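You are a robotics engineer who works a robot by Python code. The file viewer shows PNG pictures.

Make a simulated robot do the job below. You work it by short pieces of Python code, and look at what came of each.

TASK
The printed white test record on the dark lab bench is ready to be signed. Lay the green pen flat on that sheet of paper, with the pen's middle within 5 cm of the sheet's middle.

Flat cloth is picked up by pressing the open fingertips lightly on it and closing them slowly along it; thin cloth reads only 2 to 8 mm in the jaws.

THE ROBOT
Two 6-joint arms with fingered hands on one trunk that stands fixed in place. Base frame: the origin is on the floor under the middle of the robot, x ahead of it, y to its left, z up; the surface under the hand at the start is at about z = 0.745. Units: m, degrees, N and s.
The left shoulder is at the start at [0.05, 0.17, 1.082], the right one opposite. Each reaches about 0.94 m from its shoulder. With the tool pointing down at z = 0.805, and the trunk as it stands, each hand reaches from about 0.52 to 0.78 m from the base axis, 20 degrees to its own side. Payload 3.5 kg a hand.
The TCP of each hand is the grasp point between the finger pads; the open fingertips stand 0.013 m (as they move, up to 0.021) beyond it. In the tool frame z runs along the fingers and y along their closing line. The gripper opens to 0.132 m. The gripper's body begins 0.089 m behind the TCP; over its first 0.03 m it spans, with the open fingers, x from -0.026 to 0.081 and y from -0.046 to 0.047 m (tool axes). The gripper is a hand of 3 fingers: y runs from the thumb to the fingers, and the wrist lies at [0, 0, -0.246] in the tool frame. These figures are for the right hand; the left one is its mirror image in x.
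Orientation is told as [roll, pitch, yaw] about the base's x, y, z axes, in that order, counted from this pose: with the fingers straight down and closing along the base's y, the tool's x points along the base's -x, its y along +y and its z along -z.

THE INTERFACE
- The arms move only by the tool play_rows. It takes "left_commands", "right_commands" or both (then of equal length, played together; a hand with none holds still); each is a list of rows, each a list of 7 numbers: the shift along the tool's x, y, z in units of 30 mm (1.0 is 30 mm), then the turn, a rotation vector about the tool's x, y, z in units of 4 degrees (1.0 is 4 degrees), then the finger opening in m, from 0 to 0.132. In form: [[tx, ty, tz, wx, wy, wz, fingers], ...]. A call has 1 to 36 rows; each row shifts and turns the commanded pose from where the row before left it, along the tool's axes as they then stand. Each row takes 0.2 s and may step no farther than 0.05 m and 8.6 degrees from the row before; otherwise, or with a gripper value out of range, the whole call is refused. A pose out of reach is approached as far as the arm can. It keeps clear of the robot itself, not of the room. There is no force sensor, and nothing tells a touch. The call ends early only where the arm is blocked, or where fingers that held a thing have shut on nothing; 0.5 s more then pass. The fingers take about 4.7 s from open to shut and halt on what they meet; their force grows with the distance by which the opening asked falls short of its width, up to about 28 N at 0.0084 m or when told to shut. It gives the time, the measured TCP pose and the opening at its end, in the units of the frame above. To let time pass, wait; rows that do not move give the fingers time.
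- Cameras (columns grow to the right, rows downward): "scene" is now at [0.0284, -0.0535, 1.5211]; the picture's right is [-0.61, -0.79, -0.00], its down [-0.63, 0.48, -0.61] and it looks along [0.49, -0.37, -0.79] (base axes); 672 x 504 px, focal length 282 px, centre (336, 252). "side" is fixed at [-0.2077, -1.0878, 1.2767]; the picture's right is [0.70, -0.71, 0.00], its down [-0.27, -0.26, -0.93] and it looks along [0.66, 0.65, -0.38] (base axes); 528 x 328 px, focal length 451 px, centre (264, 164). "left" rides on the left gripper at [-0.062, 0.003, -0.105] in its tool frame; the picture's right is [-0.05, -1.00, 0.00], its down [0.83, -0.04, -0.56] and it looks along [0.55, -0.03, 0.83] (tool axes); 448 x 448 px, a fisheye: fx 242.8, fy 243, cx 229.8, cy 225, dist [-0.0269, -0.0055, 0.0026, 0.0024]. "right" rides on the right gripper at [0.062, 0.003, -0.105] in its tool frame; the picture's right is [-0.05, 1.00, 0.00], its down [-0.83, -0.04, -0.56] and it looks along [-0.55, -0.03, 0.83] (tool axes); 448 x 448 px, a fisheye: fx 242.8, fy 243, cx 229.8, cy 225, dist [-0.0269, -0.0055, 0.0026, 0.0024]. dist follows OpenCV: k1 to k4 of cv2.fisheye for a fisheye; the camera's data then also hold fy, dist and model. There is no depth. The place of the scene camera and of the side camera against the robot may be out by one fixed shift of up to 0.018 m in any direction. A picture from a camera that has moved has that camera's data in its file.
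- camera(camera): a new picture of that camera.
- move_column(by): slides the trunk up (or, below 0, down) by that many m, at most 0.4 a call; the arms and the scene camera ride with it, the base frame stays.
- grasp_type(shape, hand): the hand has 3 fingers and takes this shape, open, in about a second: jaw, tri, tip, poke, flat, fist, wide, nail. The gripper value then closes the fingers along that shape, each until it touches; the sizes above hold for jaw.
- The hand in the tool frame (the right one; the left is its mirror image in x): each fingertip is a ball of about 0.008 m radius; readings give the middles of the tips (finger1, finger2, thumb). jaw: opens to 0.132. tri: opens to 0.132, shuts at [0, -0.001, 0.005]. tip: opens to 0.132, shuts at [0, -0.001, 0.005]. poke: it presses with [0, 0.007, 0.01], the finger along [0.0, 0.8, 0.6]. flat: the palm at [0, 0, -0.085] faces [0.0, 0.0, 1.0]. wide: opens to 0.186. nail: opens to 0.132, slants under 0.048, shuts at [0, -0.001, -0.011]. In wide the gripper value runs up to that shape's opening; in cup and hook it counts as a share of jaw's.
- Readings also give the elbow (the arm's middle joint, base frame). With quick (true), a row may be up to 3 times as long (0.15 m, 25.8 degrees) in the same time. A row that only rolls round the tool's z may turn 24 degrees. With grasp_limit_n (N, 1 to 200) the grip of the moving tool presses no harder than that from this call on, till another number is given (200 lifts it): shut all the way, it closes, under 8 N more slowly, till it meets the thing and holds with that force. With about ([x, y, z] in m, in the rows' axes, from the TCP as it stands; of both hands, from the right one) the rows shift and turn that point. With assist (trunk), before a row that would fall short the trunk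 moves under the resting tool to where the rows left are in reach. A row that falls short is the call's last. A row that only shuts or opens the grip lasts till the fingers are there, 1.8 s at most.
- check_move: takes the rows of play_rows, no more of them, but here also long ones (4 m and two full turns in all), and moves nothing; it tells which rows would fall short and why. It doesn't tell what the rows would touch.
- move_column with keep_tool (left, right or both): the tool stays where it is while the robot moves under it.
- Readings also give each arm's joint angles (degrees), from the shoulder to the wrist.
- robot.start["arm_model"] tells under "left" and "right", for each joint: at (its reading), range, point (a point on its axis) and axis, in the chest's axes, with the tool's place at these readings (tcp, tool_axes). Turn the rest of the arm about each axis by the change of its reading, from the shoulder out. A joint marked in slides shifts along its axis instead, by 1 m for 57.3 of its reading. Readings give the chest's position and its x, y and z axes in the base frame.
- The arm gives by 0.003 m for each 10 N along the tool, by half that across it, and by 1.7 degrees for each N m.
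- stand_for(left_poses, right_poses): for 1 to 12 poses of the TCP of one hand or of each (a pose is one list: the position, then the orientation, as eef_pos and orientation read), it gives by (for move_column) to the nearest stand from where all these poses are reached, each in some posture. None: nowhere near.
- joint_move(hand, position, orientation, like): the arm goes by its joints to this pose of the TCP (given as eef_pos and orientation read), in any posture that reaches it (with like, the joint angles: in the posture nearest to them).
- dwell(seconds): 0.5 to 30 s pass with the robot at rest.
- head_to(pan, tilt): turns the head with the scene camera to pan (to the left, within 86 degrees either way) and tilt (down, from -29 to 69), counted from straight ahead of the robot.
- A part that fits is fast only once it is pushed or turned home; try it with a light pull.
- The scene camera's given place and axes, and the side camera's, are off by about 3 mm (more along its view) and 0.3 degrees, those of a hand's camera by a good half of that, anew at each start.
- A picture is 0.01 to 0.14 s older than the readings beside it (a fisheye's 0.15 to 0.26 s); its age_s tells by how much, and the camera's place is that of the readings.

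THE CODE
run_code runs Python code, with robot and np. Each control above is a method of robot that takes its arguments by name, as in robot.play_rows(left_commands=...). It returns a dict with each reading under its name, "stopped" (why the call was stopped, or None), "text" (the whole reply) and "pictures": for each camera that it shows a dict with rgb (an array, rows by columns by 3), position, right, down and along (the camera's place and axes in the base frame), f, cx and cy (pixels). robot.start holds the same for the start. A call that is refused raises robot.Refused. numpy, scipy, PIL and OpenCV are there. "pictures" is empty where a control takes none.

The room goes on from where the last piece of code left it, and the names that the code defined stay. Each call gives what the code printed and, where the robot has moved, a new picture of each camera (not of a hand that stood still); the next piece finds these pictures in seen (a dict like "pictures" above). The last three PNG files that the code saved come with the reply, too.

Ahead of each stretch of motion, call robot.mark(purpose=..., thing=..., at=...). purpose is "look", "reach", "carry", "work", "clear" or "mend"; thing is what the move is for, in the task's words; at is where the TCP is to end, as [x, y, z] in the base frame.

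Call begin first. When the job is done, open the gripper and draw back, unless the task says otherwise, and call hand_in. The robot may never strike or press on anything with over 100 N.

Request:
begin()

```text
The code runs in /workdir/runs/start0.
t: 0.0
left_eef_pos: [0.6674, -0.041, 0.935]
left_orientation: [0.0, 0.0, -0.1]
left_grip_width: 0.1316
left_shape: jaw
left_fingertips: [[-0.0112, 0.0738, 0.0057], [0.0125, 0.0744, 0.0054], [0.0007, -0.0753, 0.0042]]
left_joint angles: [-18.9, 98.8, 0.0, 13.8, 0.0, -98.8, 108.9]
left_elbow: [0.5755, -0.0088, 1.1699]
right_eef_pos: [0.4032, -0.5591, 0.9165]
right_orientation: [-0.1, 0.1, 0.0]
right_grip_width: 0.1319
right_shape: jaw
right_fingertips: [[0.0114, 0.0747, 0.0055], [-0.0123, 0.0742, 0.0046], [0.0009, -0.0744, 0.0045]]
right_joint angles: [47.8, 99.0, 0.0, 6.4, 0.0, -99.0, -137.8]
right_elbow: [0.338, -0.4857, 1.1479]
trunk travel left (down, up): [-0.567, 0.143]
chest position: [0.0008, -0.0011, 1.0813]
chest axes: [[1.0, 0.0002, -0.0001], [-0.0002, 1.0, 0.0007], [0.0001, -0.0007, 1.0]]
head pan, tilt: [-37.6, 52.1]
at 0 s; pictures: scene, right, left, side
```

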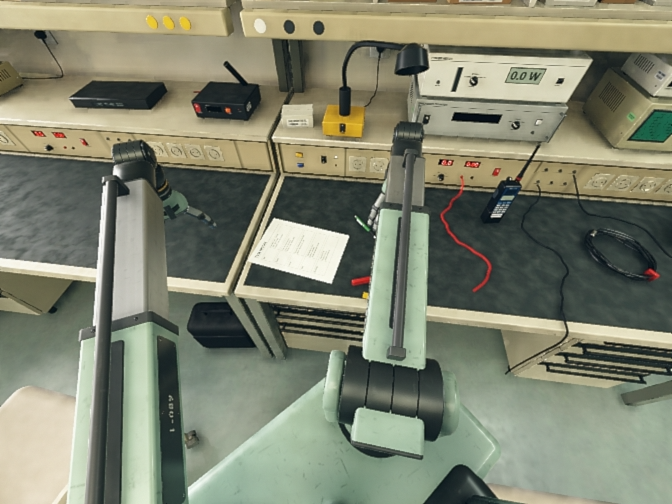

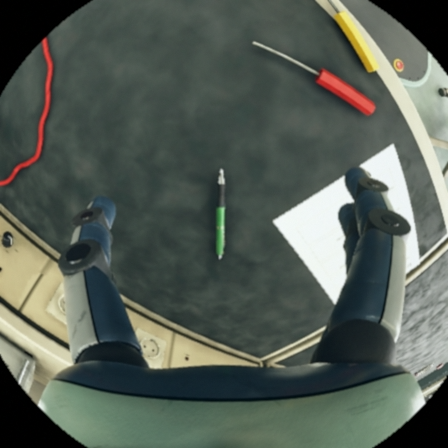

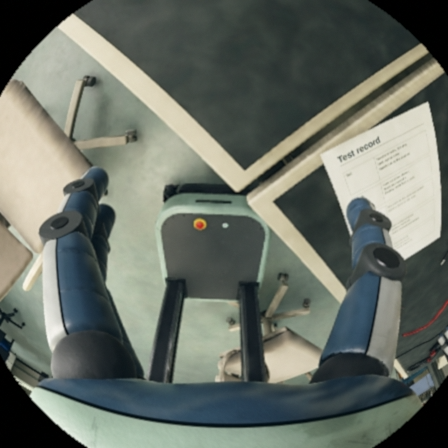

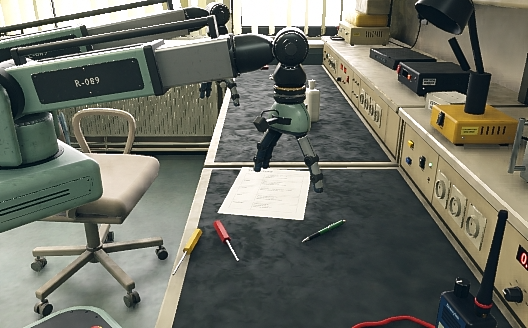

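```python
from PIL import Image
import cv2
S=robot.start
print(S.keys())
P=S['pictures']
for k,v in P.items():
    print(k,{a:(b if a!='rgb' else b.shape) for a,b in v.items()})
def up(img,box,s,name):
    im=Image.fromarray(img).crop(box)
    im=im.resize((im.width*s,im.height*s),Image.BICUBIC); im.save(name)
up(P['right']['rgb'],(170,150,290,280),7,'a.png')
up(P['scene']['rgb'],(230,190,410,310),5,'b.png')
up(P['side']['rgb'],(200,150,370,270),5,'c.png')
```

```text
dict_keys(['stopped', 'text', 't', 'left_eef_pos', 'left_orientation', 'left_grip_width', 'left_shape', 'left_fingertips', 'left_joint angles', 'left_elbow', 'right_eef_pos', 'right_orientation', 'right_grip_width', 'right_shape', 'right_fingertips', 'right_joint angles', 'right_elbow', 'trunk travel left (down, up)', 'chest position', 'chest axes', 'head pan, tilt', 'pictures', 'arm_model'])
scene {'position': array([ 0.0284, -0.0535,  1.5211]), 'right': array([-6.097e-01, -7.926e-01, -5.000e-04]), 'down': array([-0.6257,  0.4817, -0.6136]), 'along': array([ 0.4866, -0.3738, -0.7896]), 'f': 282.3, 'cx': 336.0, 'cy': 252.0, 'age_s': 0.033, 'rgb': (504, 672, 3)}
right {'position': array([ 0.3424, -0.5564,  1.0225]), 'right': array([5.100e-02, 9.987e-01, 3.000e-04]), 'down': array([ 0.8311, -0.0426,  0.5545]), 'along': array([ 0.5538, -0.028 , -0.8322]), 'f': 242.8, 'cx': 229.8, 'cy': 225.0, 'fy': 243.0, 'dist': array([-0.0269, -0.0055,  0.0026,  0.0024]), 'model': 'fisheye', 'age_s': 0.183, 'rgb': (448, 448, 3)}
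left {'position': array([ 0.7312, -0.0366,  1.0398]), 'right': array([ 0.0533, -0.9985, -0.001 ]), 'down': array([-0.8305, -0.0449,  0.5551]), 'along': array([-0.5544, -0.0288, -0.8318]), 'f': 242.8, 'cx': 229.8, 'cy': 225.0, 'fy': 243.0, 'dist': array([-0.0269, -0.0055,  0.0026,  0.0024]), 'model': 'fisheye', 'age_s': 0.215, 'rgb': (448, 448, 3)}
side {'position': array([-0.2077, -1.0878,  1.2767]), 'right': array([ 0.7022, -0.7119,  0.    ]), 'down': array([-0.2679, -0.2642, -0.9265]), 'along': array([ 0.6596,  0.6506, -0.3763]), 'f': 450.6, 'cx': 264.0, 'cy': 164.0, 'age_s': 0.041, 'rgb': (328, 528, 3)}
at 0 s; pictures: a.png, b.png, c.png
```

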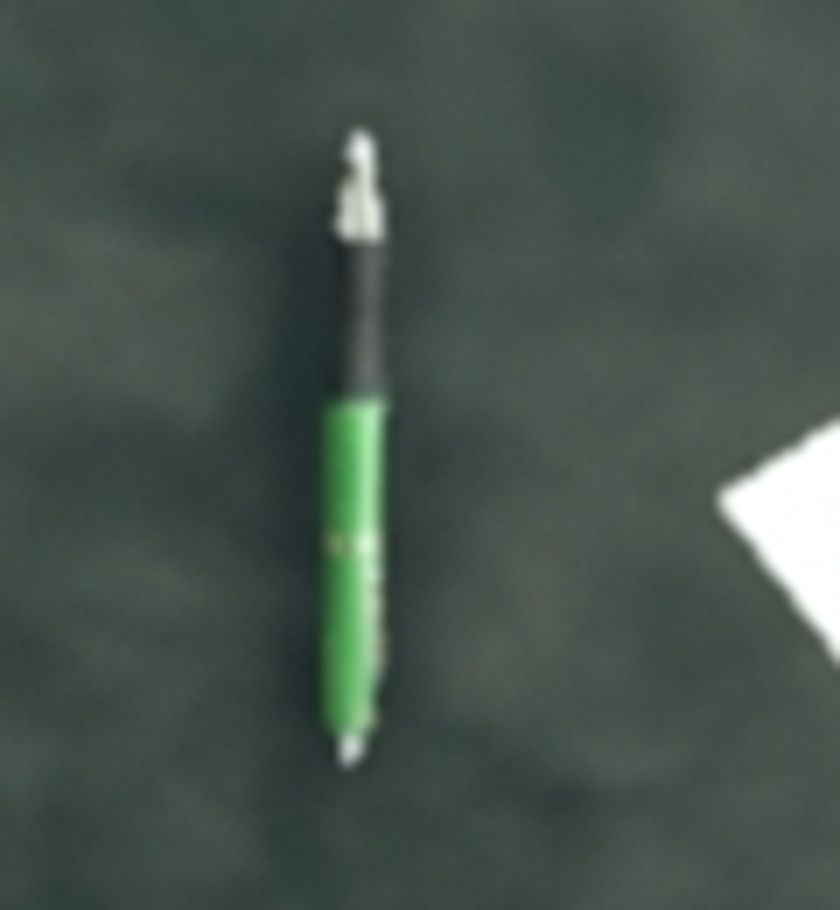

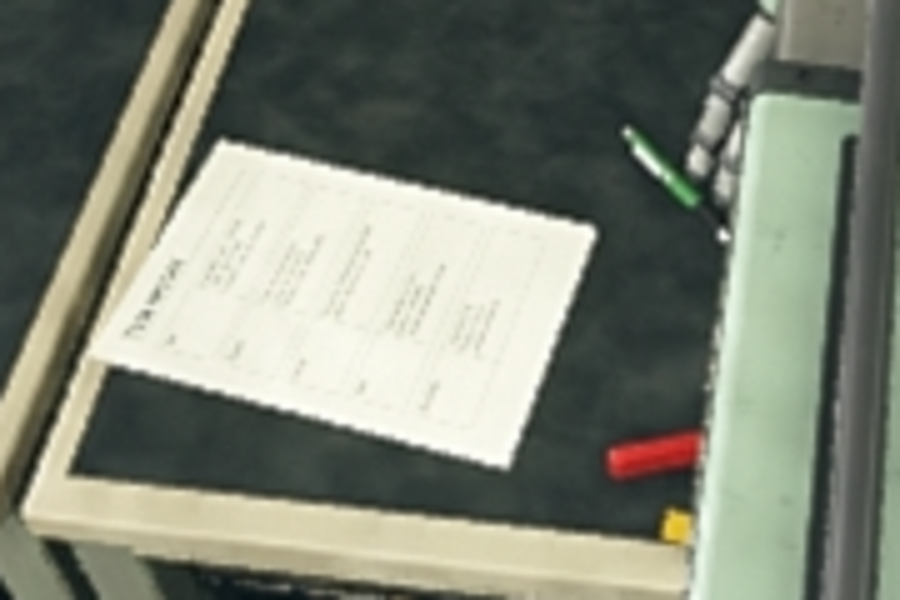

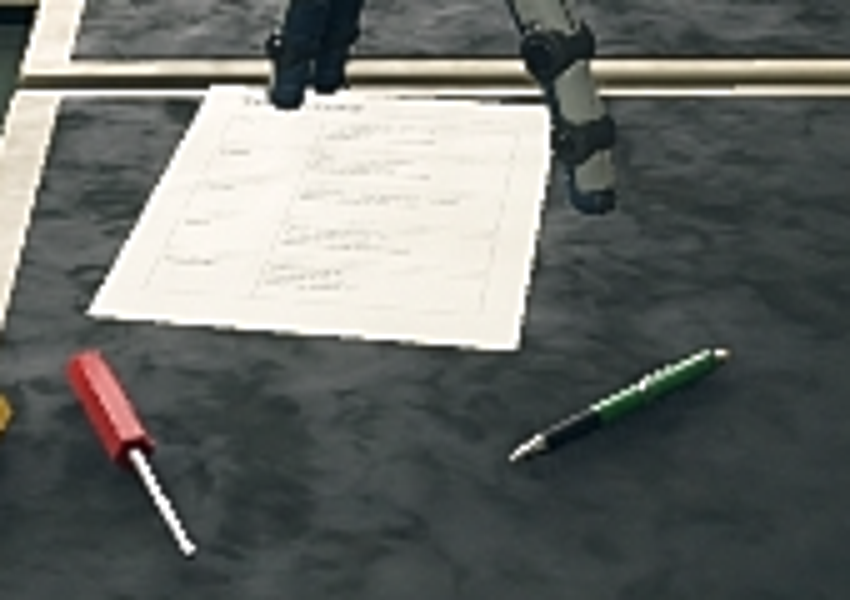

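```python
def ray(c,u,v):
    if c.get('model')=='fisheye':
        K=np.array([[c['f'],0,c['cx']],[0,c['fy'],c['cy']],[0,0,1.]])
        p=cv2.fisheye.undistortPoints(np.array([[[u,v]]],float),K,np.array(c['dist'],float))[0,0]
    else: p=((u-c['cx'])/c['f'],(v-c['cy'])/c['f'])
    d=p[0]*np.array(c['right'])+p[1]*np.array(c['down'])+np.array(c['along'])
    return np.array(c['position']),d/np.linalg.norm(d)
def onz(c,u,v,z):
    o,d=ray(c,u,v); return o+d*(z-o[2])/d[2]
def proj(c,p):
    q=np.array(p)-c['position']; q=np.array([q@c['right'],q@c['down'],q@c['along']])
    if c.get('model')=='fisheye':
        K=np.array([[c['f'],0,c['cx']],[0,c['fy'],c['cy']],[0,0,1.]])
        return cv2.fisheye.projectPoints(q.reshape(1,1,3),np.zeros(3),np.zeros(3),K,np.array(c['dist'],float))[0][0,0]
    return np.array([c['cx']+c['f']*q[0]/q[2],c['cy']+c['f']*q[1]/q[2]])
def tri(rs):
    A=np.zeros((3,3));b=np.zeros(3)
    for o,d in rs:
        M=np.eye(3)-np.outer(d,d);A+=M;b+=M@o
    p=np.linalg.solve(A,b)
    return p,[np.linalg.norm(np.cross(p-o,d)).round(4) for o,d in rs]
np.set_printoptions(precision=4,suppress=True)
ra=lambda x,y:(170+(x+.5)/7-.5,150+(y+.5)/7-.5)
sc=lambda x,y:(230+(x+.5)/5-.5,190+(y+.5)/5-.5)
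si=lambda x,y:(200+(x+.5)/5-.5,150+(y+.5)/5-.5)
F={'tip':dict(right=ra(360,128),side=si(509,460)),
 'end':dict(right=ra(349,767),side=si(730,353),scene=sc(623,128)),
 'grn':dict(right=ra(357,402),side=si(598,415),scene=sc(695,202)),
 'c1':dict(right=ra(716,497),side=si(519,350),scene=sc(598,229)),
 'c2':dict(right=(393.5,144),side=si(87,314),scene=sc(509,470)),
 'c3':dict(side=si(210,86),scene=sc(88,356),left=(321,155)),
 'c4':dict(side=si(555,106),scene=sc(221,140),left=(429,101.5))}
for n,f in F.items():
    print(n,tri([ray(P[k],*uv) for k,uv in f.items()]))
    for k,uv in f.items(): print('   ',k,onz(P[k],*uv,0.745 if n[0]=='c' else 0.75))
```

```text
tip (array([ 0.4336, -0.5694,  0.7672]), [np.float64(0.0024), np.float64(0.0024)])
    right [ 0.4419 -0.5718  0.75  ]
    side [ 0.4526 -0.5511  0.75  ]
end (array([ 0.5861, -0.5775,  0.7589]), [np.float64(0.0096), np.float64(0.004), np.float64(0.0088)])
    right [ 0.5844 -0.5842  0.75  ]
    side [ 0.599  -0.5644  0.75  ]
    scene [ 0.6031 -0.5834  0.75  ]
grn (array([ 0.4957, -0.5697,  0.7616]), [np.float64(0.0082), np.float64(0.0032), np.float64(0.0082)])
    right [ 0.4953 -0.576   0.75  ]
    side [ 0.5099 -0.5552  0.75  ]
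    scene [ 0.5117 -0.5762  0.75  ]
c1 (array([ 0.5239, -0.5019,  0.7544]), [np.float64(0.0092), np.float64(0.0045), np.float64(0.0075)])
    right [ 0.5227 -0.5077  0.745 ]
    side [ 0.5378 -0.4855  0.745 ]
    scene [ 0.5381 -0.5058  0.745 ]
c2 (array([ 0.4064, -0.3297,  0.7513]), [np.float64(0.0086), np.float64(0.0072), np.float64(0.0043)])
    right [ 0.4058 -0.3356  0.745 ]
    side [ 0.4154 -0.3095  0.745 ]
    scene [ 0.4141 -0.3311  0.745 ]
c3 (array([ 0.6504, -0.1549,  0.7548]), [np.float64(0.0066), np.float64(0.0029), np.float64(0.0042)])
    side [ 0.6594 -0.1354  0.745 ]
    scene [ 0.6608 -0.1586  0.745 ]
    left [ 0.6516 -0.1607  0.745 ]
c4 (array([ 0.77  , -0.3242,  0.7566]), [np.float64(0.005), np.float64(0.0052), np.float64(0.0025)])
    side [ 0.7843 -0.3072  0.745 ]
    scene [ 0.7855 -0.3335  0.745 ]
    left [ 0.7736 -0.3339  0.745 ]
at 0 s; pictures: none, as the robot has not moved
```

```python
from scipy.optimize import least_squares
from scipy.spatial.transform import Rotation as Rot
names=list(F);cams=['scene','side','right','left']
def mod(c,dp,dr):
    c=dict(c);R=Rot.from_rotvec(dr).as_matrix()
    c['position']=c['position']+dp
    for a in('right','down','along'):c[a]=R@c[a]
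    return c
def res(x):
    z=x[0];sh=x[1:4];cp=x[4:28].reshape(4,6);pts=x[28:].reshape(-1,2);r=[]
    C={k:mod(P[k],cp[i,:3]+(sh if i<2 else 0),cp[i,3:]) for i,k in enumerate(cams)}
    for n,p in zip(names,pts):
        for k,uv in F[n].items(): r+=list((proj(C[k],[*p,z+(0 if n[0]=='c' else .0055)])-uv)/0.7)
    for i in range(4):
        s=1 if i<2 else .6
        r+=list(cp[i,:3]/(.0025*s))+list(cp[i,3:]/(np.radians(.25)*s))
    r+=list(sh/.011)
    return np.array(r)
x0=np.r_[.745,np.zeros(27),np.array([tri([ray(P[k],*uv) for k,uv in F[n].items()])[0][:2] for n in names]).ravel()]
s=least_squares(res,x0,x_scale=.001);x=s.x
print(s.cost,x[:4],np.sqrt(np.diag(np.linalg.inv(s.jac.T@s.jac)))[:4]);print(x[4:28].reshape(4,6));pts=dict(zip(names,x[28:].reshape(-1,2)));print(pts)
print([np.linalg.norm(pts[a]-pts[b]) for a,b in[('c1','c2'),('c2','c3'),('c3','c4'),('c4','c1'),('tip','end')]])
sheet=np.mean([pts['c%d'%i] for i in(1,2,3,4)],0);pen=(pts['tip']+pts['end'])/2;d=pts['end']-pts['tip']
print(sheet,pen,np.degrees(np.arctan2(d[1],d[0])))
print(onz(P['right'],*ra(325,470),.75),onz(P['right'],*ra(387,470),.75))
print(S['arm_model']['right'])
```

```text
5.728148796148054 [ 0.7422 -0.0034 -0.0071 -0.0081] [0.0021 0.0043 0.0037 0.0043]
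[[-0.0006  0.0008 -0.      0.0025  0.0019 -0.0013]
 [ 0.0004 -0.0011 -0.0004 -0.0023 -0.0001 -0.0053]
 [ 0.0008  0.0001  0.0006 -0.0002 -0.0013  0.0006]
 [-0.0008  0.     -0.0004  0.0006  0.0009 -0.0004]]
{'tip': array([ 0.444 , -0.5718]), 'end': array([ 0.5888, -0.5843]), 'grn': array([ 0.4987, -0.5761]), 'c1': array([ 0.5267, -0.507 ]), 'c2': array([ 0.4073, -0.3331]), 'c3': array([ 0.6498, -0.1618]), 'c4': array([ 0.7722, -0.3351])}
[np.float64(0.21090782819616932), np.float64(0.2969157049350089), np.float64(0.21211962968259795), np.float64(0.2996689746838204), np.float64(0.14539646714456972)]
[ 0.589  -0.3342] [ 0.5164 -0.578 ] -4.959097207071716
[ 0.5097 -0.5831  0.75  ] [ 0.5103 -0.5714  0.75  ]
{'at': [47.79, 99.03, 0.0, 6.4, -0.01, -99.03, -137.81], 'range': [[-107.0, 107.0], [38.0, 138.0], [0.0, 0.0], [0.0, 16.0], [-164.0, 164.0], [-115.0, 115.0], [-172.0, 172.0]], 'point': [[0.0499, -0.1693, -0.1292], [0.0499, -0.1693, 0.0008], [0.2489, -0.3887, 0.0481], [0.3364, -0.4851, 0.0688], [0.3364, -0.4851, 0.0688], [0.4027, -0.5582, 0.0846], [0.4027, -0.5583, 0.0196]], 'axis': [[0.0001, -0.0007, -1.0], [-0.7407, -0.6718, 0.0004], [0.0, 0.0, 0.0], [0.6635, -0.7314, 0.1575], [0.6635, -0.7314, 0.1575], [-0.7407, -0.6718, 0.0005], [0.0, -0.0007, -1.0]], 'slides': [False, False, False, True, False, False, False], 'tcp': [0.4027, -0.5584, -0.1618], 'tool_axes': [[-1.0, -0.0002, 0.0], [-0.0002, 1.0, -0.0007], [0.0, -0.0007, -1.0]]}
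at 0 s; pictures: none, as the robot has not moved
```

```python
print(robot.stand_for(right_poses=[[.515,-.578,.742,0,0,-5],[.589,-.334,.742,0,0,-5],[.55,-.45,.82,0,0,-5]])['text'])
robot.mark(purpose="reach",thing="green pen",at=[0.515,-0.578,0.748])
r=robot.grasp_type(shape="nail",hand="right");print(r['text'])
```

```text
by: 0.0
t: 0.9
left_eef_pos: [0.6685, -0.0419, 0.9368]
left_orientation: [0.1, 0.0, -0.1]
left_grip_width: 0.1316
left_shape: jaw
left_fingertips: [[-0.0112, 0.0738, 0.0057], [0.0125, 0.0744, 0.0054], [0.0007, -0.0753, 0.0042]]
left_joint angles: [-18.9, 98.8, 0.0, 13.8, 0.0, -98.8, 108.9]
left_elbow: [0.5762, -0.0118, 1.169]
right_eef_pos: [0.4032, -0.5588, 0.9165]
right_orientation: [0.0, 0.1, 0.0]
right_grip_width: 0.1319
right_shape: nail
right_fingertips: [[0.0114, 0.0747, 0.0055], [-0.0123, 0.0742, 0.0046], [0.0009, -0.0744, 0.0045]]
right_joint angles: [47.8, 99.0, 0.0, 6.4, 0.0, -99.1, -137.8]
right_elbow: [0.338, -0.4857, 1.1479]
trunk travel left (down, up): [-0.567, 0.143]
chest position: [0.0008, -0.0011, 1.0813]
chest axes: [[1.0, 0.0, -0.0001], [0.0, 1.0, 0.0007], [0.0001, -0.0007, 1.0]]
head pan, tilt: [-37.6, 52.1]
at 1 s; pictures: scene, side
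```

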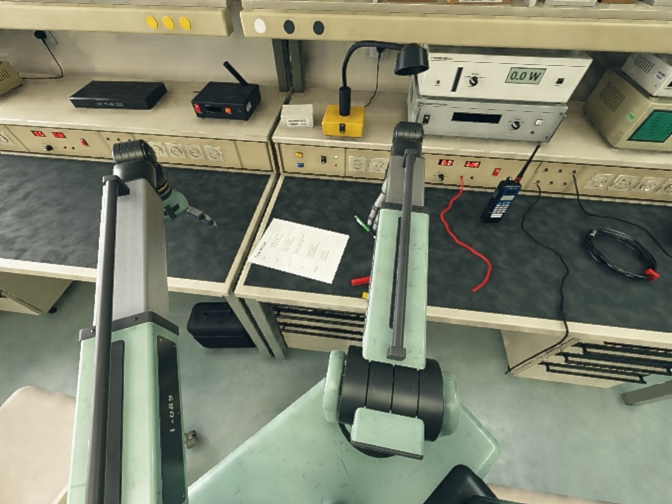

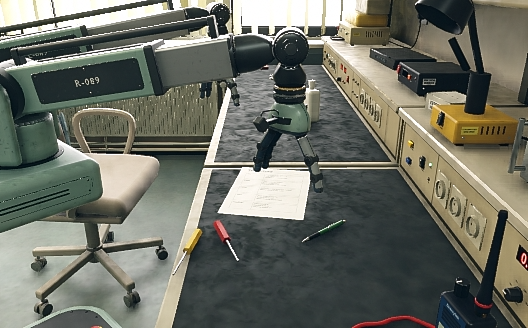

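```python
R0=np.diag([-1.,1,-1])
def RM(o): return Rot.from_euler('xyz',o,degrees=True).as_matrix()@R0
def mkrows(p0,Ra,poses):
    rows=[];p=np.array(p0,float);R=Ra
    for q,Q,g in poses:
        rows.append([*(R.T@(np.array(q)-p)/.03),*(np.degrees(Rot.from_matrix(R.T@Q).as_rotvec())/4),float(g)])
        p=np.array(q,float);R=Q
    return [[float(a) for a in w] for w in rows]
sm=lambda t:t*t*(3-2*t)
def bez(c,t):
    c=[np.array(a,float) for a in c]
    while len(c)>1:c=[a*(1-t)+b*t for a,b in zip(c,c[1:])]
    return c[0]
def plan(r,ctrl,o1,n,g0,g1):
    p0=np.array(r['right_eef_pos']);o0=np.array(r['right_orientation'],float)
    ps=[(bez([p0]+ctrl,sm(i/n)),RM(o0+(np.array(o1)-o0)*sm(i/n)),g0+(g1-g0)*i/n) for i in range(1,n+1)]
    return mkrows(p0,RM(o0),ps)
rows=plan(r,[[.50,-.5755,.86],[.515,-.578,.78]],[0,0,-5],18,.126,.023)
c=robot.check_move(right_commands=rows);print(c['text'])
```

```text
every row is in reach
right fingertips at the last pose, as now bent (base frame): [[0.509, -0.503, 0.777], [0.533, -0.505, 0.778], [0.508, -0.653, 0.778]]
at 1 s; pictures: scene, side
```

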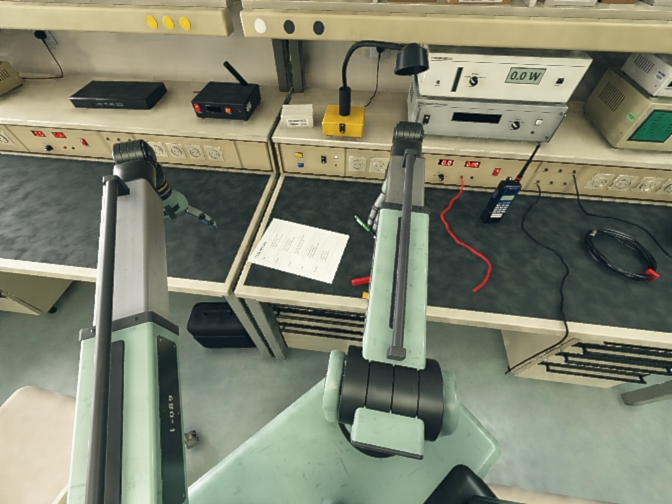

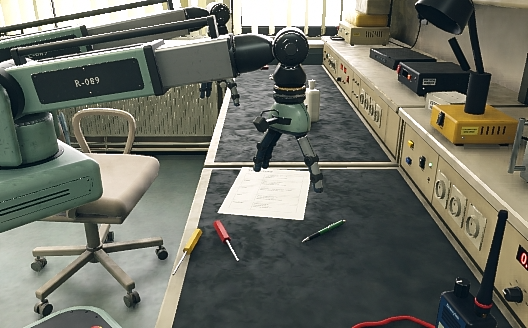

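```python
r=robot.play_rows(right_commands=rows);print(r['text'])
c1=robot.camera(camera='right')['pictures']['right']
up(c1['rgb'],(130,90,330,400),4,'a.png')
```

```text
t: 5.6
left_eef_pos: [0.6687, -0.0419, 0.9367]
left_orientation: [0.1, 0.0, -0.1]
left_grip_width: 0.1316
left_shape: jaw
left_fingertips: [[-0.0112, 0.0738, 0.0057], [0.0125, 0.0744, 0.0054], [0.0007, -0.0753, 0.0042]]
left_joint angles: [-18.9, 98.8, 0.0, 13.8, 0.0, -98.8, 108.9]
left_elbow: [0.5762, -0.0118, 1.169]
right_eef_pos: [0.5158, -0.5787, 0.783]
right_orientation: [0.1, 0.1, -4.8]
right_grip_width: 0.0224
right_shape: nail
right_fingertips: [[0.0112, 0.0189, -0.0098], [-0.0122, 0.0192, -0.0113], [-0.0002, -0.021, -0.0122]]
right_joint angles: [41.3, 85.2, 0.0, 11.6, 0.0, -85.3, -126.5]
right_elbow: [0.4422, -0.514, 1.0369]
right joints allow a turn about the tool's z of: [290.0, -40.0]
trunk travel left (down, up): [-0.567, 0.143]
chest position: [0.0009, -0.0012, 1.0813]
chest axes: [[1.0, 0.0, -0.0002], [0.0, 1.0, 0.0007], [0.0002, -0.0007, 1.0]]
head pan, tilt: [-37.6, 52.1]
at 6 s; pictures: scene, right, side, a.png
```

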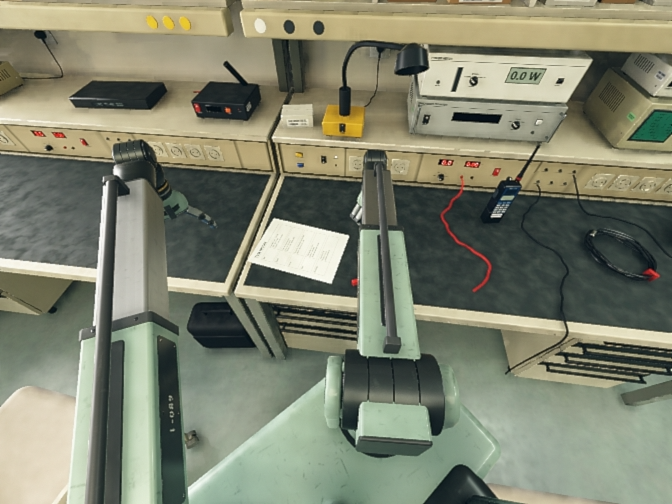

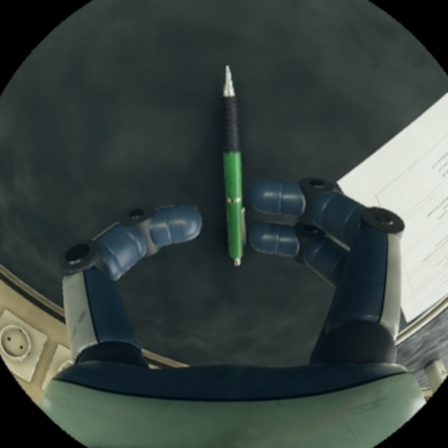

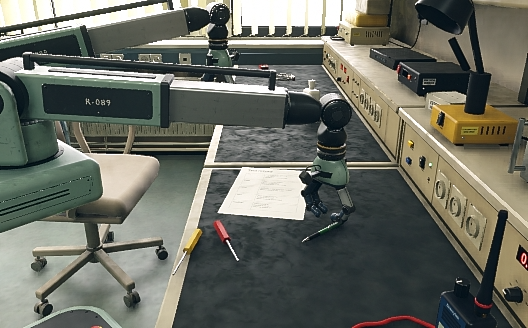

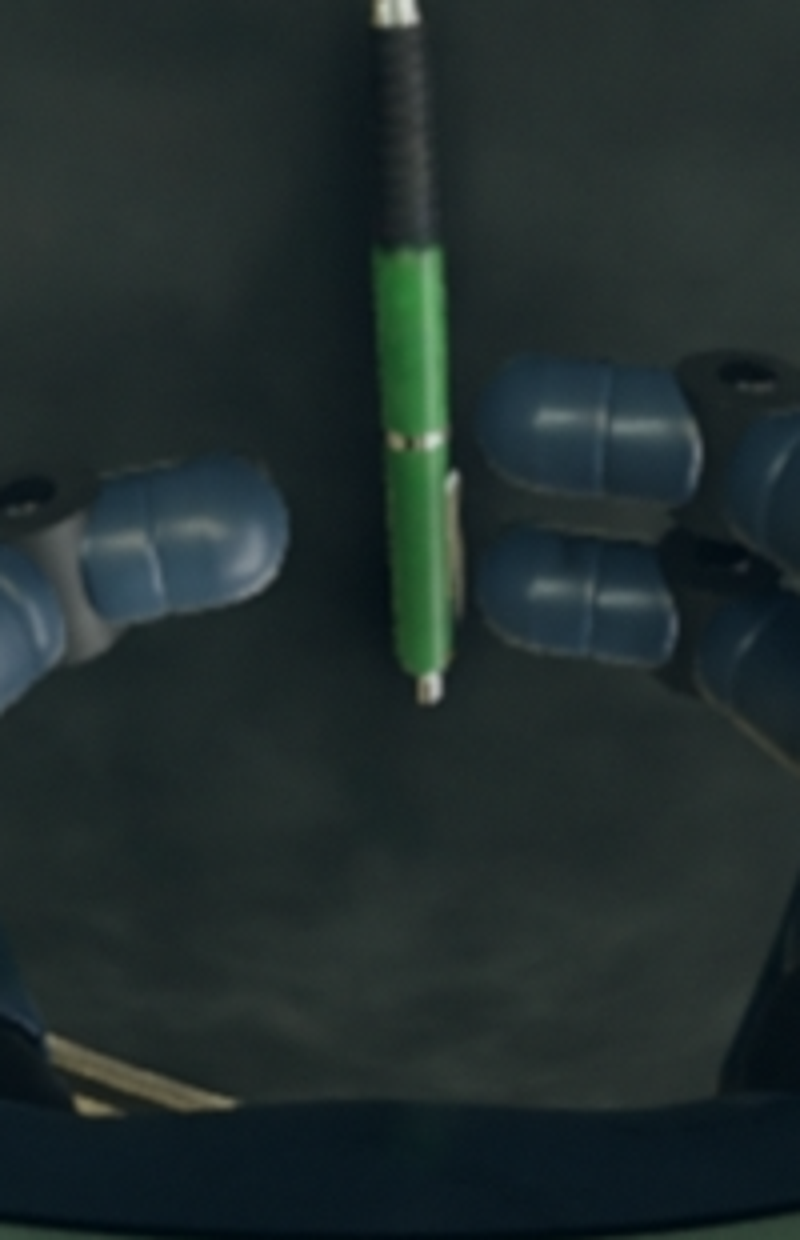

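```python
rb=lambda x,y:(130+(x+.5)/4-.5,90+(y+.5)/4-.5)
G={'tip':(ra(360,128),(227,65.5)),'cone':(ra(360,240),rb(397,25)),'grn':(ra(357,402),rb(408,250)),'ring':(ra(354,544),rb(417,440)),'end':(ra(349,767),rb(429,705)),'c1':(ra(716,497),(337,182))}
for n,(a,b) in G.items():
    print(n,tri([ray(P['right'],*a),ray(c1,*b)]),onz(c1,*b,.75))
print(onz(c1,*rb(380,350),.75),onz(c1,*rb(448,350),.75))
R=RM(r['right_orientation']);p=np.array(r['right_eef_pos'])
for t in r['right_fingertips']:
    w=p+R@t;uv=proj(c1,w);print(w,uv,(uv-[130,90]+.5)*4)
```

```text
tip (array([ 0.4432, -0.5713,  0.7465]), [np.float64(0.0008), np.float64(0.0008)]) [ 0.4436 -0.5705  0.75  ]
cone (array([ 0.461 , -0.5725,  0.7543]), [np.float64(0.0005), np.float64(0.0005)]) [ 0.4613 -0.572   0.75  ]
grn (array([ 0.4932, -0.5753,  0.7539]), [np.float64(0.0005), np.float64(0.0005)]) [ 0.4944 -0.575   0.75  ]
ring (array([ 0.5212, -0.5777,  0.7584]), [np.float64(0.0004), np.float64(0.0004)]) [ 0.5257 -0.5777  0.75  ]
end (array([ 0.5957, -0.5847,  0.7367]), [np.float64(0.0009), np.float64(0.0009)]) [ 0.5826 -0.5827  0.75  ]
c1 (array([ 0.5215, -0.508 ,  0.7476]), [np.float64(0.0004), np.float64(0.0004)]) [ 0.5207 -0.5088  0.75  ]
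[ 0.5096 -0.5813  0.75  ] [ 0.511  -0.5711  0.75  ]
[ 0.5062 -0.5589  0.7929] [271.9298 200.9448] [569.7192 445.7791]
[ 0.5296 -0.5606  0.7943] [270.952  244.6881] [565.8081 620.7524]
[ 0.5143 -0.5997  0.7952] [185.3566 229.2279] [223.4265 558.9116]
at 6 s; pictures: none, as the robot has not moved
```

```python
robot.mark(purpose="reach",thing="green pen",at=[0.5155,-0.5745,0.742])
rows=plan(r,[[.5155,-.5745,.768],[.5155,-.5745,.75],[.5155,-.5745,.742]],[0.1,0.1,-4.8],8,.023,.023)
r=robot.play_rows(right_commands=rows)
def show(r):
    print(r['stopped'],[ (k,r[k]) for k in('t','right_eef_pos','right_orientation','right_grip_width','right_fingertips','right_joint angles')])
show(r)
c2=robot.camera(camera='right')['pictures']['right']
up(c2['rgb'],(130,130,330,330),4,'a.png')
up(robot.camera(camera='side')['pictures']['side']['rgb'],(280,180,380,260),8,'b.png')
```

```text
None [('t', 7.5), ('right_eef_pos', [0.5151, -0.5743, 0.7419]), ('right_orientation', [0.1, 0.1, -4.8]), ('right_grip_width', 0.0224), ('right_fingertips', [[0.0112, 0.0189, -0.0098], [-0.0122, 0.0192, -0.0113], [-0.0002, -0.021, -0.0122]]), ('right_joint angles', [41.0, 81.5, 0.0, 11.6, 0.0, -81.7, -126.1])]
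at 8 s; pictures: scene, right, side, a.png, b.png
```

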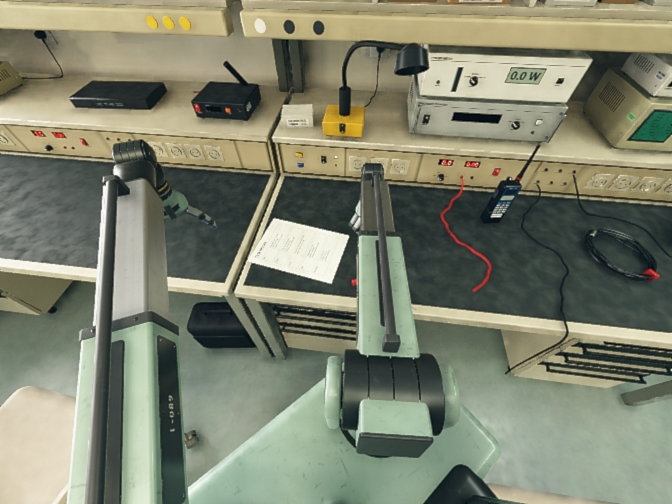

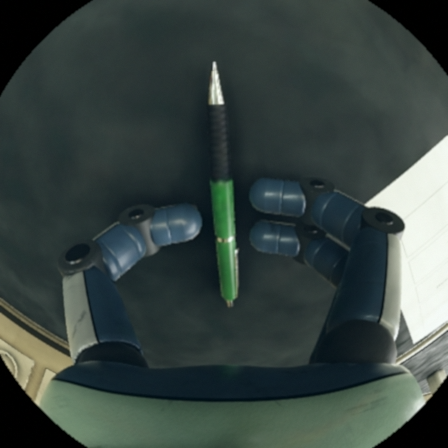

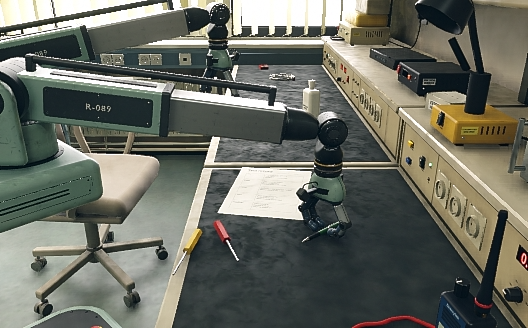

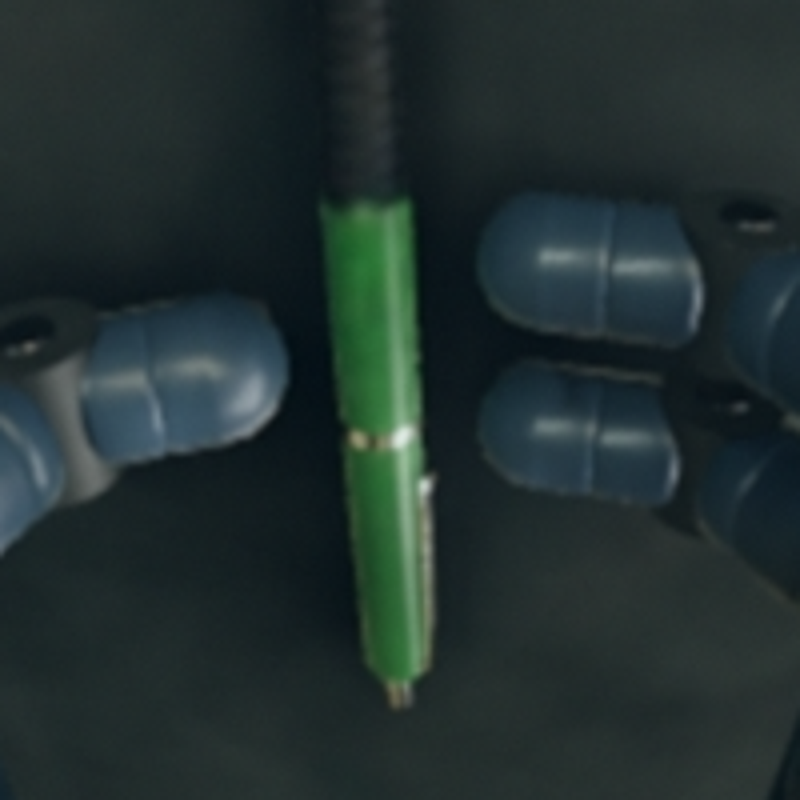

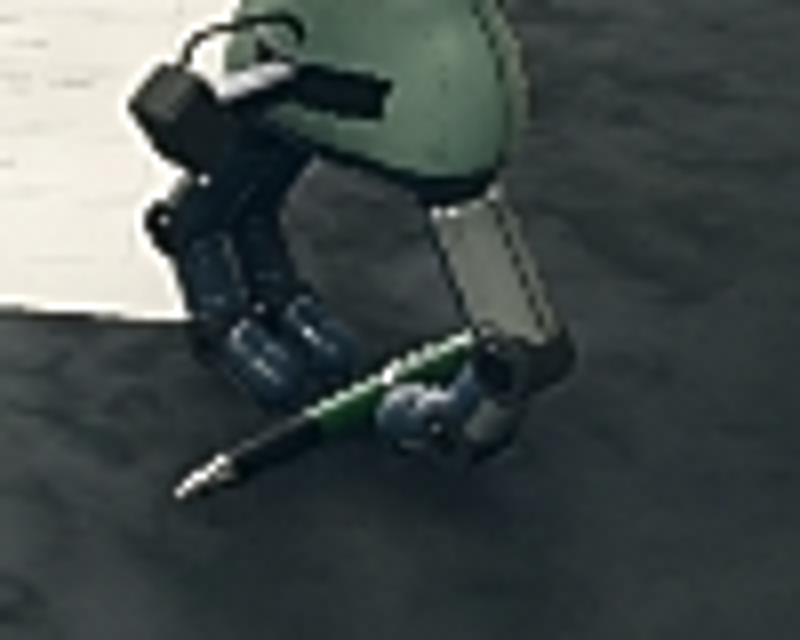

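```python
rc=lambda x,y:(130+(x+.5)/4-.5,130+(y+.5)/4-.5)
H={'tip':(214,61.5),'cone':(216,104.5),'grn':rc(366,205),'ring':rc(381,438),'end':rc(400,709),'c1':(365.5,203)}
for n,b in H.items():
    print(n,tri([ray(c1,*G[n][1]),ray(c2,*b)]),tri([ray(P['right'],*G[n][0]),ray(c1,*G[n][1]),ray(c2,*b)]))
for z in(.745,.75,.755):
    print(z,np.linalg.norm(onz(c1,*rb(380,350),z)-onz(c1,*rb(448,348),z)),np.linalg.norm(onz(c2,*rc(328,300),z)-onz(c2,*rc(418,296),z)))
```

```text
tip (array([ 0.4427, -0.5706,  0.7365]), [np.float64(0.0002), np.float64(0.0002)]) (array([ 0.4435, -0.5709,  0.7457]), [np.float64(0.0011), np.float64(0.0005), np.float64(0.0008)])
cone (array([ 0.4614, -0.5718,  0.7525]), [np.float64(0.0002), np.float64(0.0002)]) (array([ 0.4613, -0.5722,  0.7536]), [np.float64(0.0008), np.float64(0.0003), np.float64(0.0006)])
grn (array([ 0.4945, -0.5748,  0.7501]), [np.float64(0.0001), np.float64(0.0001)]) (array([ 0.4935, -0.575 ,  0.7531]), [np.float64(0.0008), np.float64(0.0002), np.float64(0.0006)])
ring (array([ 0.526 , -0.5778,  0.7493]), [np.float64(0.0), np.float64(0.0)]) (array([ 0.5255, -0.578 ,  0.7508]), [np.float64(0.001), np.float64(0.0004), np.float64(0.0006)])
end (array([ 0.5871, -0.5834,  0.7451]), [np.float64(0.0003), np.float64(0.0003)]) (array([ 0.5904, -0.5842,  0.7425]), [np.float64(0.001), np.float64(0.001), np.float64(0.0)])
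c1 (array([ 0.5159, -0.5078,  0.7525]), [np.float64(0.0041), np.float64(0.0041)]) (array([ 0.5142, -0.5099,  0.7566]), [np.float64(0.0009), np.float64(0.0038), np.float64(0.0045)])
0.745 0.010674763066592203 0.010710491694181593
0.75 0.010298360983849172 0.010181317203362381
0.755 0.00992195890110613 0.009652142712543048
at 8 s; pictures: none, as the robot has not moved
```

```python
robot.mark(purpose="reach",thing="green pen",at=[0.5151,-0.5748,0.7395])
r=robot.play_rows(right_commands=[[0,-.0005/.03,.0025/.03,0,0,0,.023]]);show(r)
r=robot.play_rows(right_commands=[[0,0,0,0,0,0,0.]],grasp_limit_n=5);show(r);print(r['text'])
c3=robot.camera(camera='right')['pictures']['right']
up(c3['rgb'],(130,130,330,330),4,'a.png')
up(robot.camera(camera='side')['pictures']['side']['rgb'],(280,180,380,260),8,'b.png')
```

```text
None [('t', 8.2), ('right_eef_pos', [0.5143, -0.5731, 0.742]), ('right_orientation', [0.2, 0.0, -4.8]), ('right_grip_width', 0.0233), ('right_fingertips', [[0.0112, 0.0189, -0.0098], [-0.0122, 0.0192, -0.0113], [-0.0002, -0.021, -0.0122]]), ('right_joint angles', [41.0, 81.4, 0.0, 11.6, 0.1, -81.5, -126.2])]
None [('t', 9.9), ('right_eef_pos', [0.5146, -0.5732, 0.7418]), ('right_orientation', [0.1, 0.0, -4.8]), ('right_grip_width', 0.0065), ('right_fingertips', [[0.0116, 0.0099, -0.0105], [-0.0116, 0.0093, -0.011], [0.0003, -0.0125, -0.0119]]), ('right_joint angles', [41.0, 81.4, 0.0, 11.6, 0.1, -81.5, -126.2])]
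t: 9.9
left_eef_pos: [0.6685, -0.0416, 0.9368]
left_orientation: [0.1, 0.0, -0.1]
left_grip_width: 0.1316
left_shape: jaw
left_fingertips: [[-0.0112, 0.0738, 0.0057], [0.0125, 0.0744, 0.0054], [0.0007, -0.0753, 0.0042]]
left_joint angles: [-18.9, 98.8, 0.0, 13.8, 0.0, -98.8, 108.9]
left_elbow: [0.5762, -0.0118, 1.169]
right_eef_pos: [0.5146, -0.5732, 0.7418]
right_orientation: [0.1, 0.0, -4.8]
right_grip_width: 0.0065
right_shape: nail
right_fingertips: [[0.0116, 0.0099, -0.0105], [-0.0116, 0.0093, -0.011], [0.0003, -0.0125, -0.0119]]
right_joint angles: [41.0, 81.4, 0.0, 11.6, 0.1, -81.5, -126.2]
right_elbow: [0.4408, -0.5108, 1.0045]
right joints allow a turn about the tool's z of: [290.0, -40.0]
trunk travel left (down, up): [-0.567, 0.143]
chest position: [0.0007, -0.0009, 1.0814]
chest axes: [[1.0, 0.0, 0.0], [0.0, 1.0, 0.0005], [0.0, -0.0005, 1.0]]
head pan, tilt: [-37.6, 52.1]
at 10 s; pictures: scene, right, side, a.png, b.png
```

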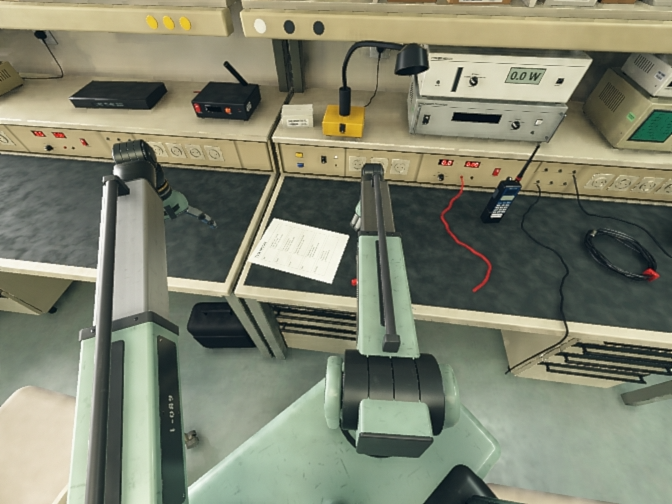

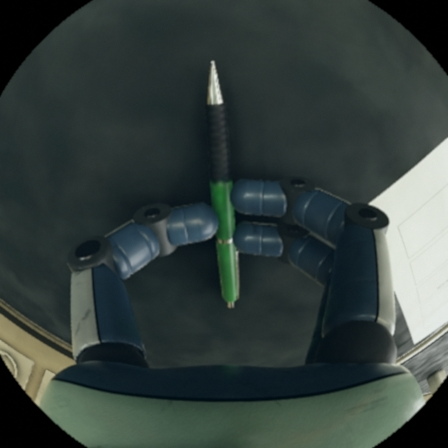

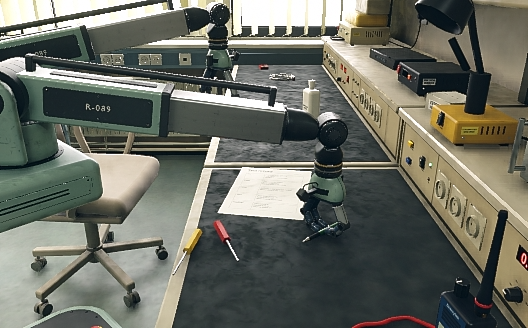

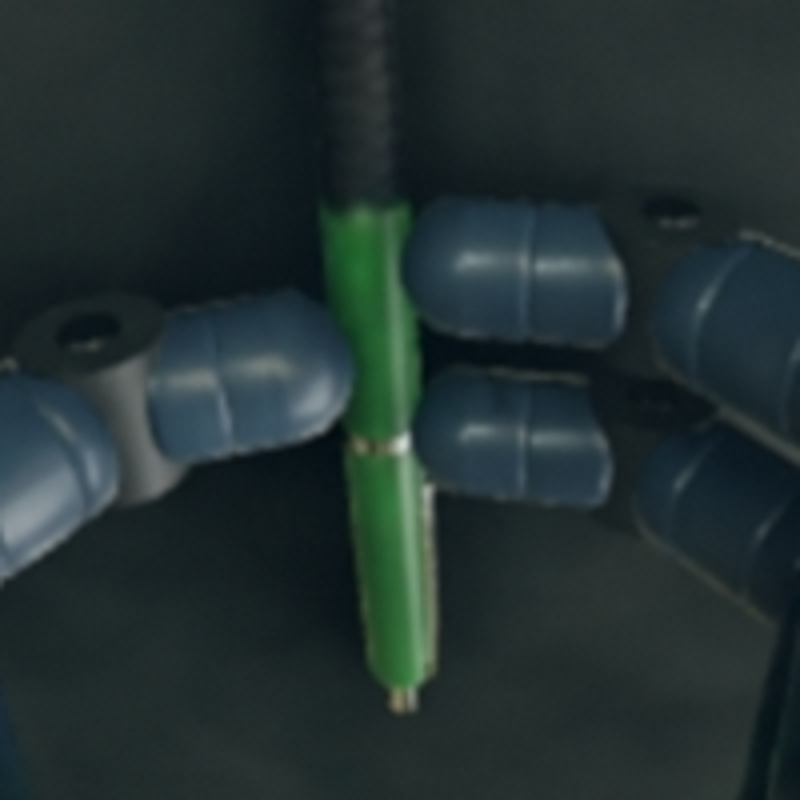

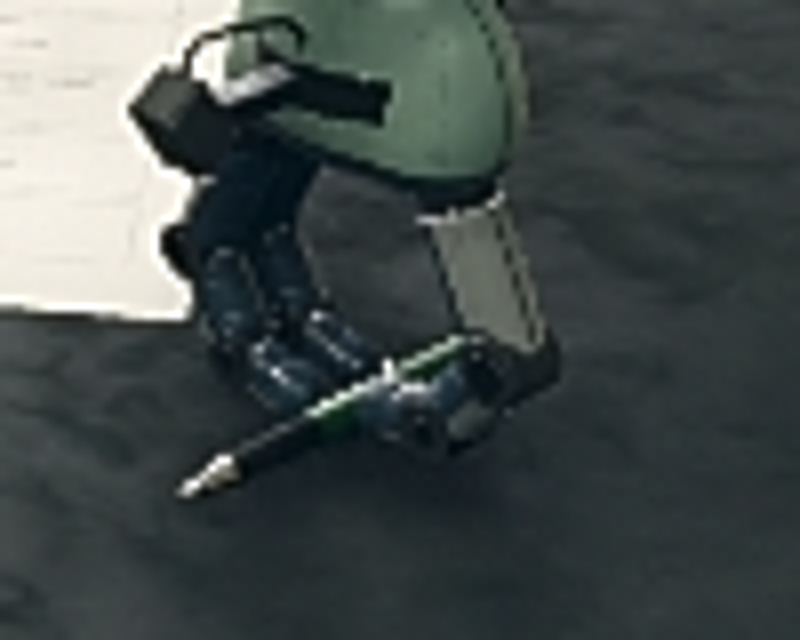

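```python
robot.mark(purpose="carry",thing="green pen",at=[0.588,-0.333,0.7435])
r=robot.play_rows(right_commands=[[0,0,-.008/.03,0,0,0,0.]]*4);show(r)
c4=robot.camera(camera='right')['pictures']['right']
up(c4['rgb'],(130,130,330,330),4,'a.png')
up(robot.camera(camera='side')['pictures']['side']['rgb'],(280,180,380,260),8,'b.png')
```

```text
None [('t', 11.2), ('right_eef_pos', [0.5149, -0.5734, 0.7701]), ('right_orientation', [0.1, 0.1, -4.8]), ('right_grip_width', 0.0065), ('right_fingertips', [[0.0116, 0.0099, -0.0105], [-0.0116, 0.0093, -0.011], [0.0003, -0.0125, -0.0119]]), ('right_joint angles', [41.0, 84.1, 0.0, 11.4, 0.0, -84.2, -126.2])]
at 11 s; pictures: scene, right, side, a.png, b.png
```

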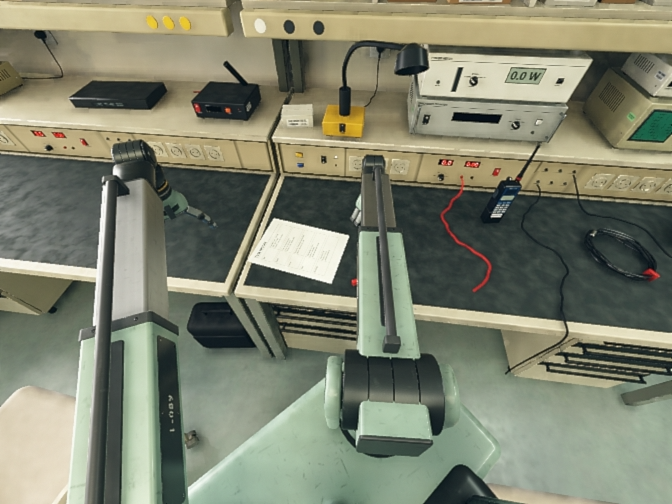

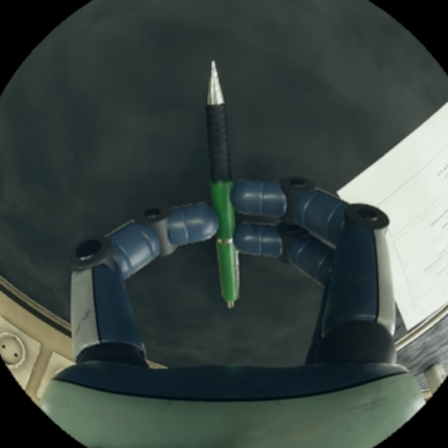

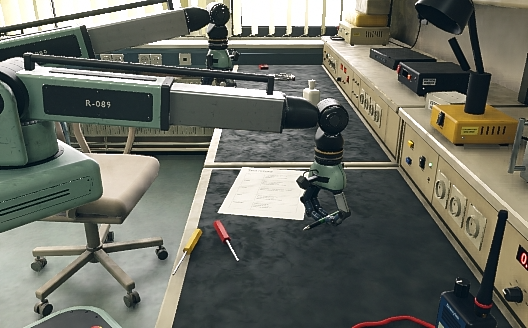

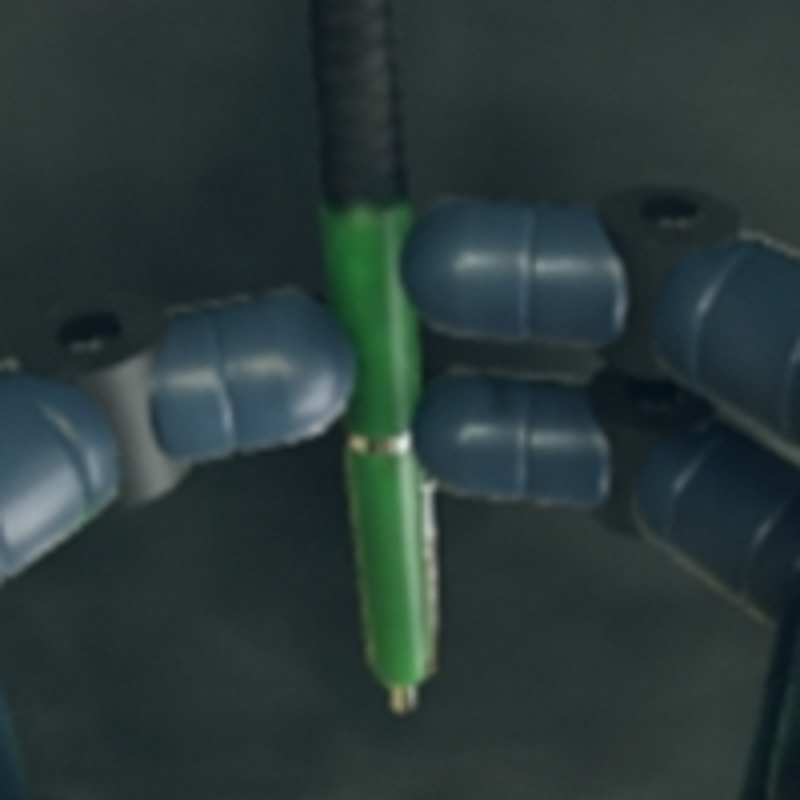

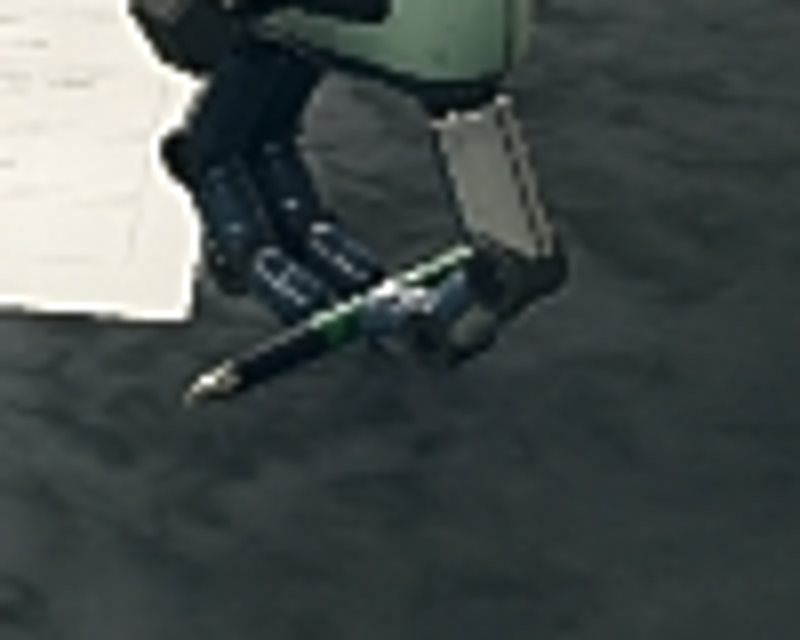

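```python
rows=plan(r,[[.52,-.555,.81],[.588,-.333,.82],[.588,-.333,.79],[.588,-.333,.755],[.588,-.333,.7425]],r['right_orientation'],18,0,0)
c=robot.check_move(right_commands=rows);print(c['text'])
if 'every row is in reach' in c['text']:
    r=robot.play_rows(right_commands=rows);show(r)
    c5=robot.camera(camera='right')['pictures']['right']
    up(c5['rgb'],(130,40,330,330),4,'a.png')
    up(robot.camera(camera='side')['pictures']['side']['rgb'],(210,145,320,225),8,'b.png')
```

```text
every row is in reach
right fingertips at the last pose, as now bent (base frame): [[0.577, -0.323, 0.754], [0.601, -0.325, 0.754], [0.587, -0.347, 0.755]]
None [('t', 15.1), ('right_eef_pos', [0.5888, -0.3342, 0.7446]), ('right_orientation', [0.1, 0.1, -4.8]), ('right_grip_width', 0.0065), ('right_fingertips', [[0.0116, 0.0099, -0.0105], [-0.0116, 0.0093, -0.011], [0.0003, -0.0125, -0.0119]]), ('right_joint angles', [16.9, 80.9, 0.0, 8.6, 0.1, -81.0, -102.1])]
at 15 s; pictures: scene, right, side, a.png, b.png
```

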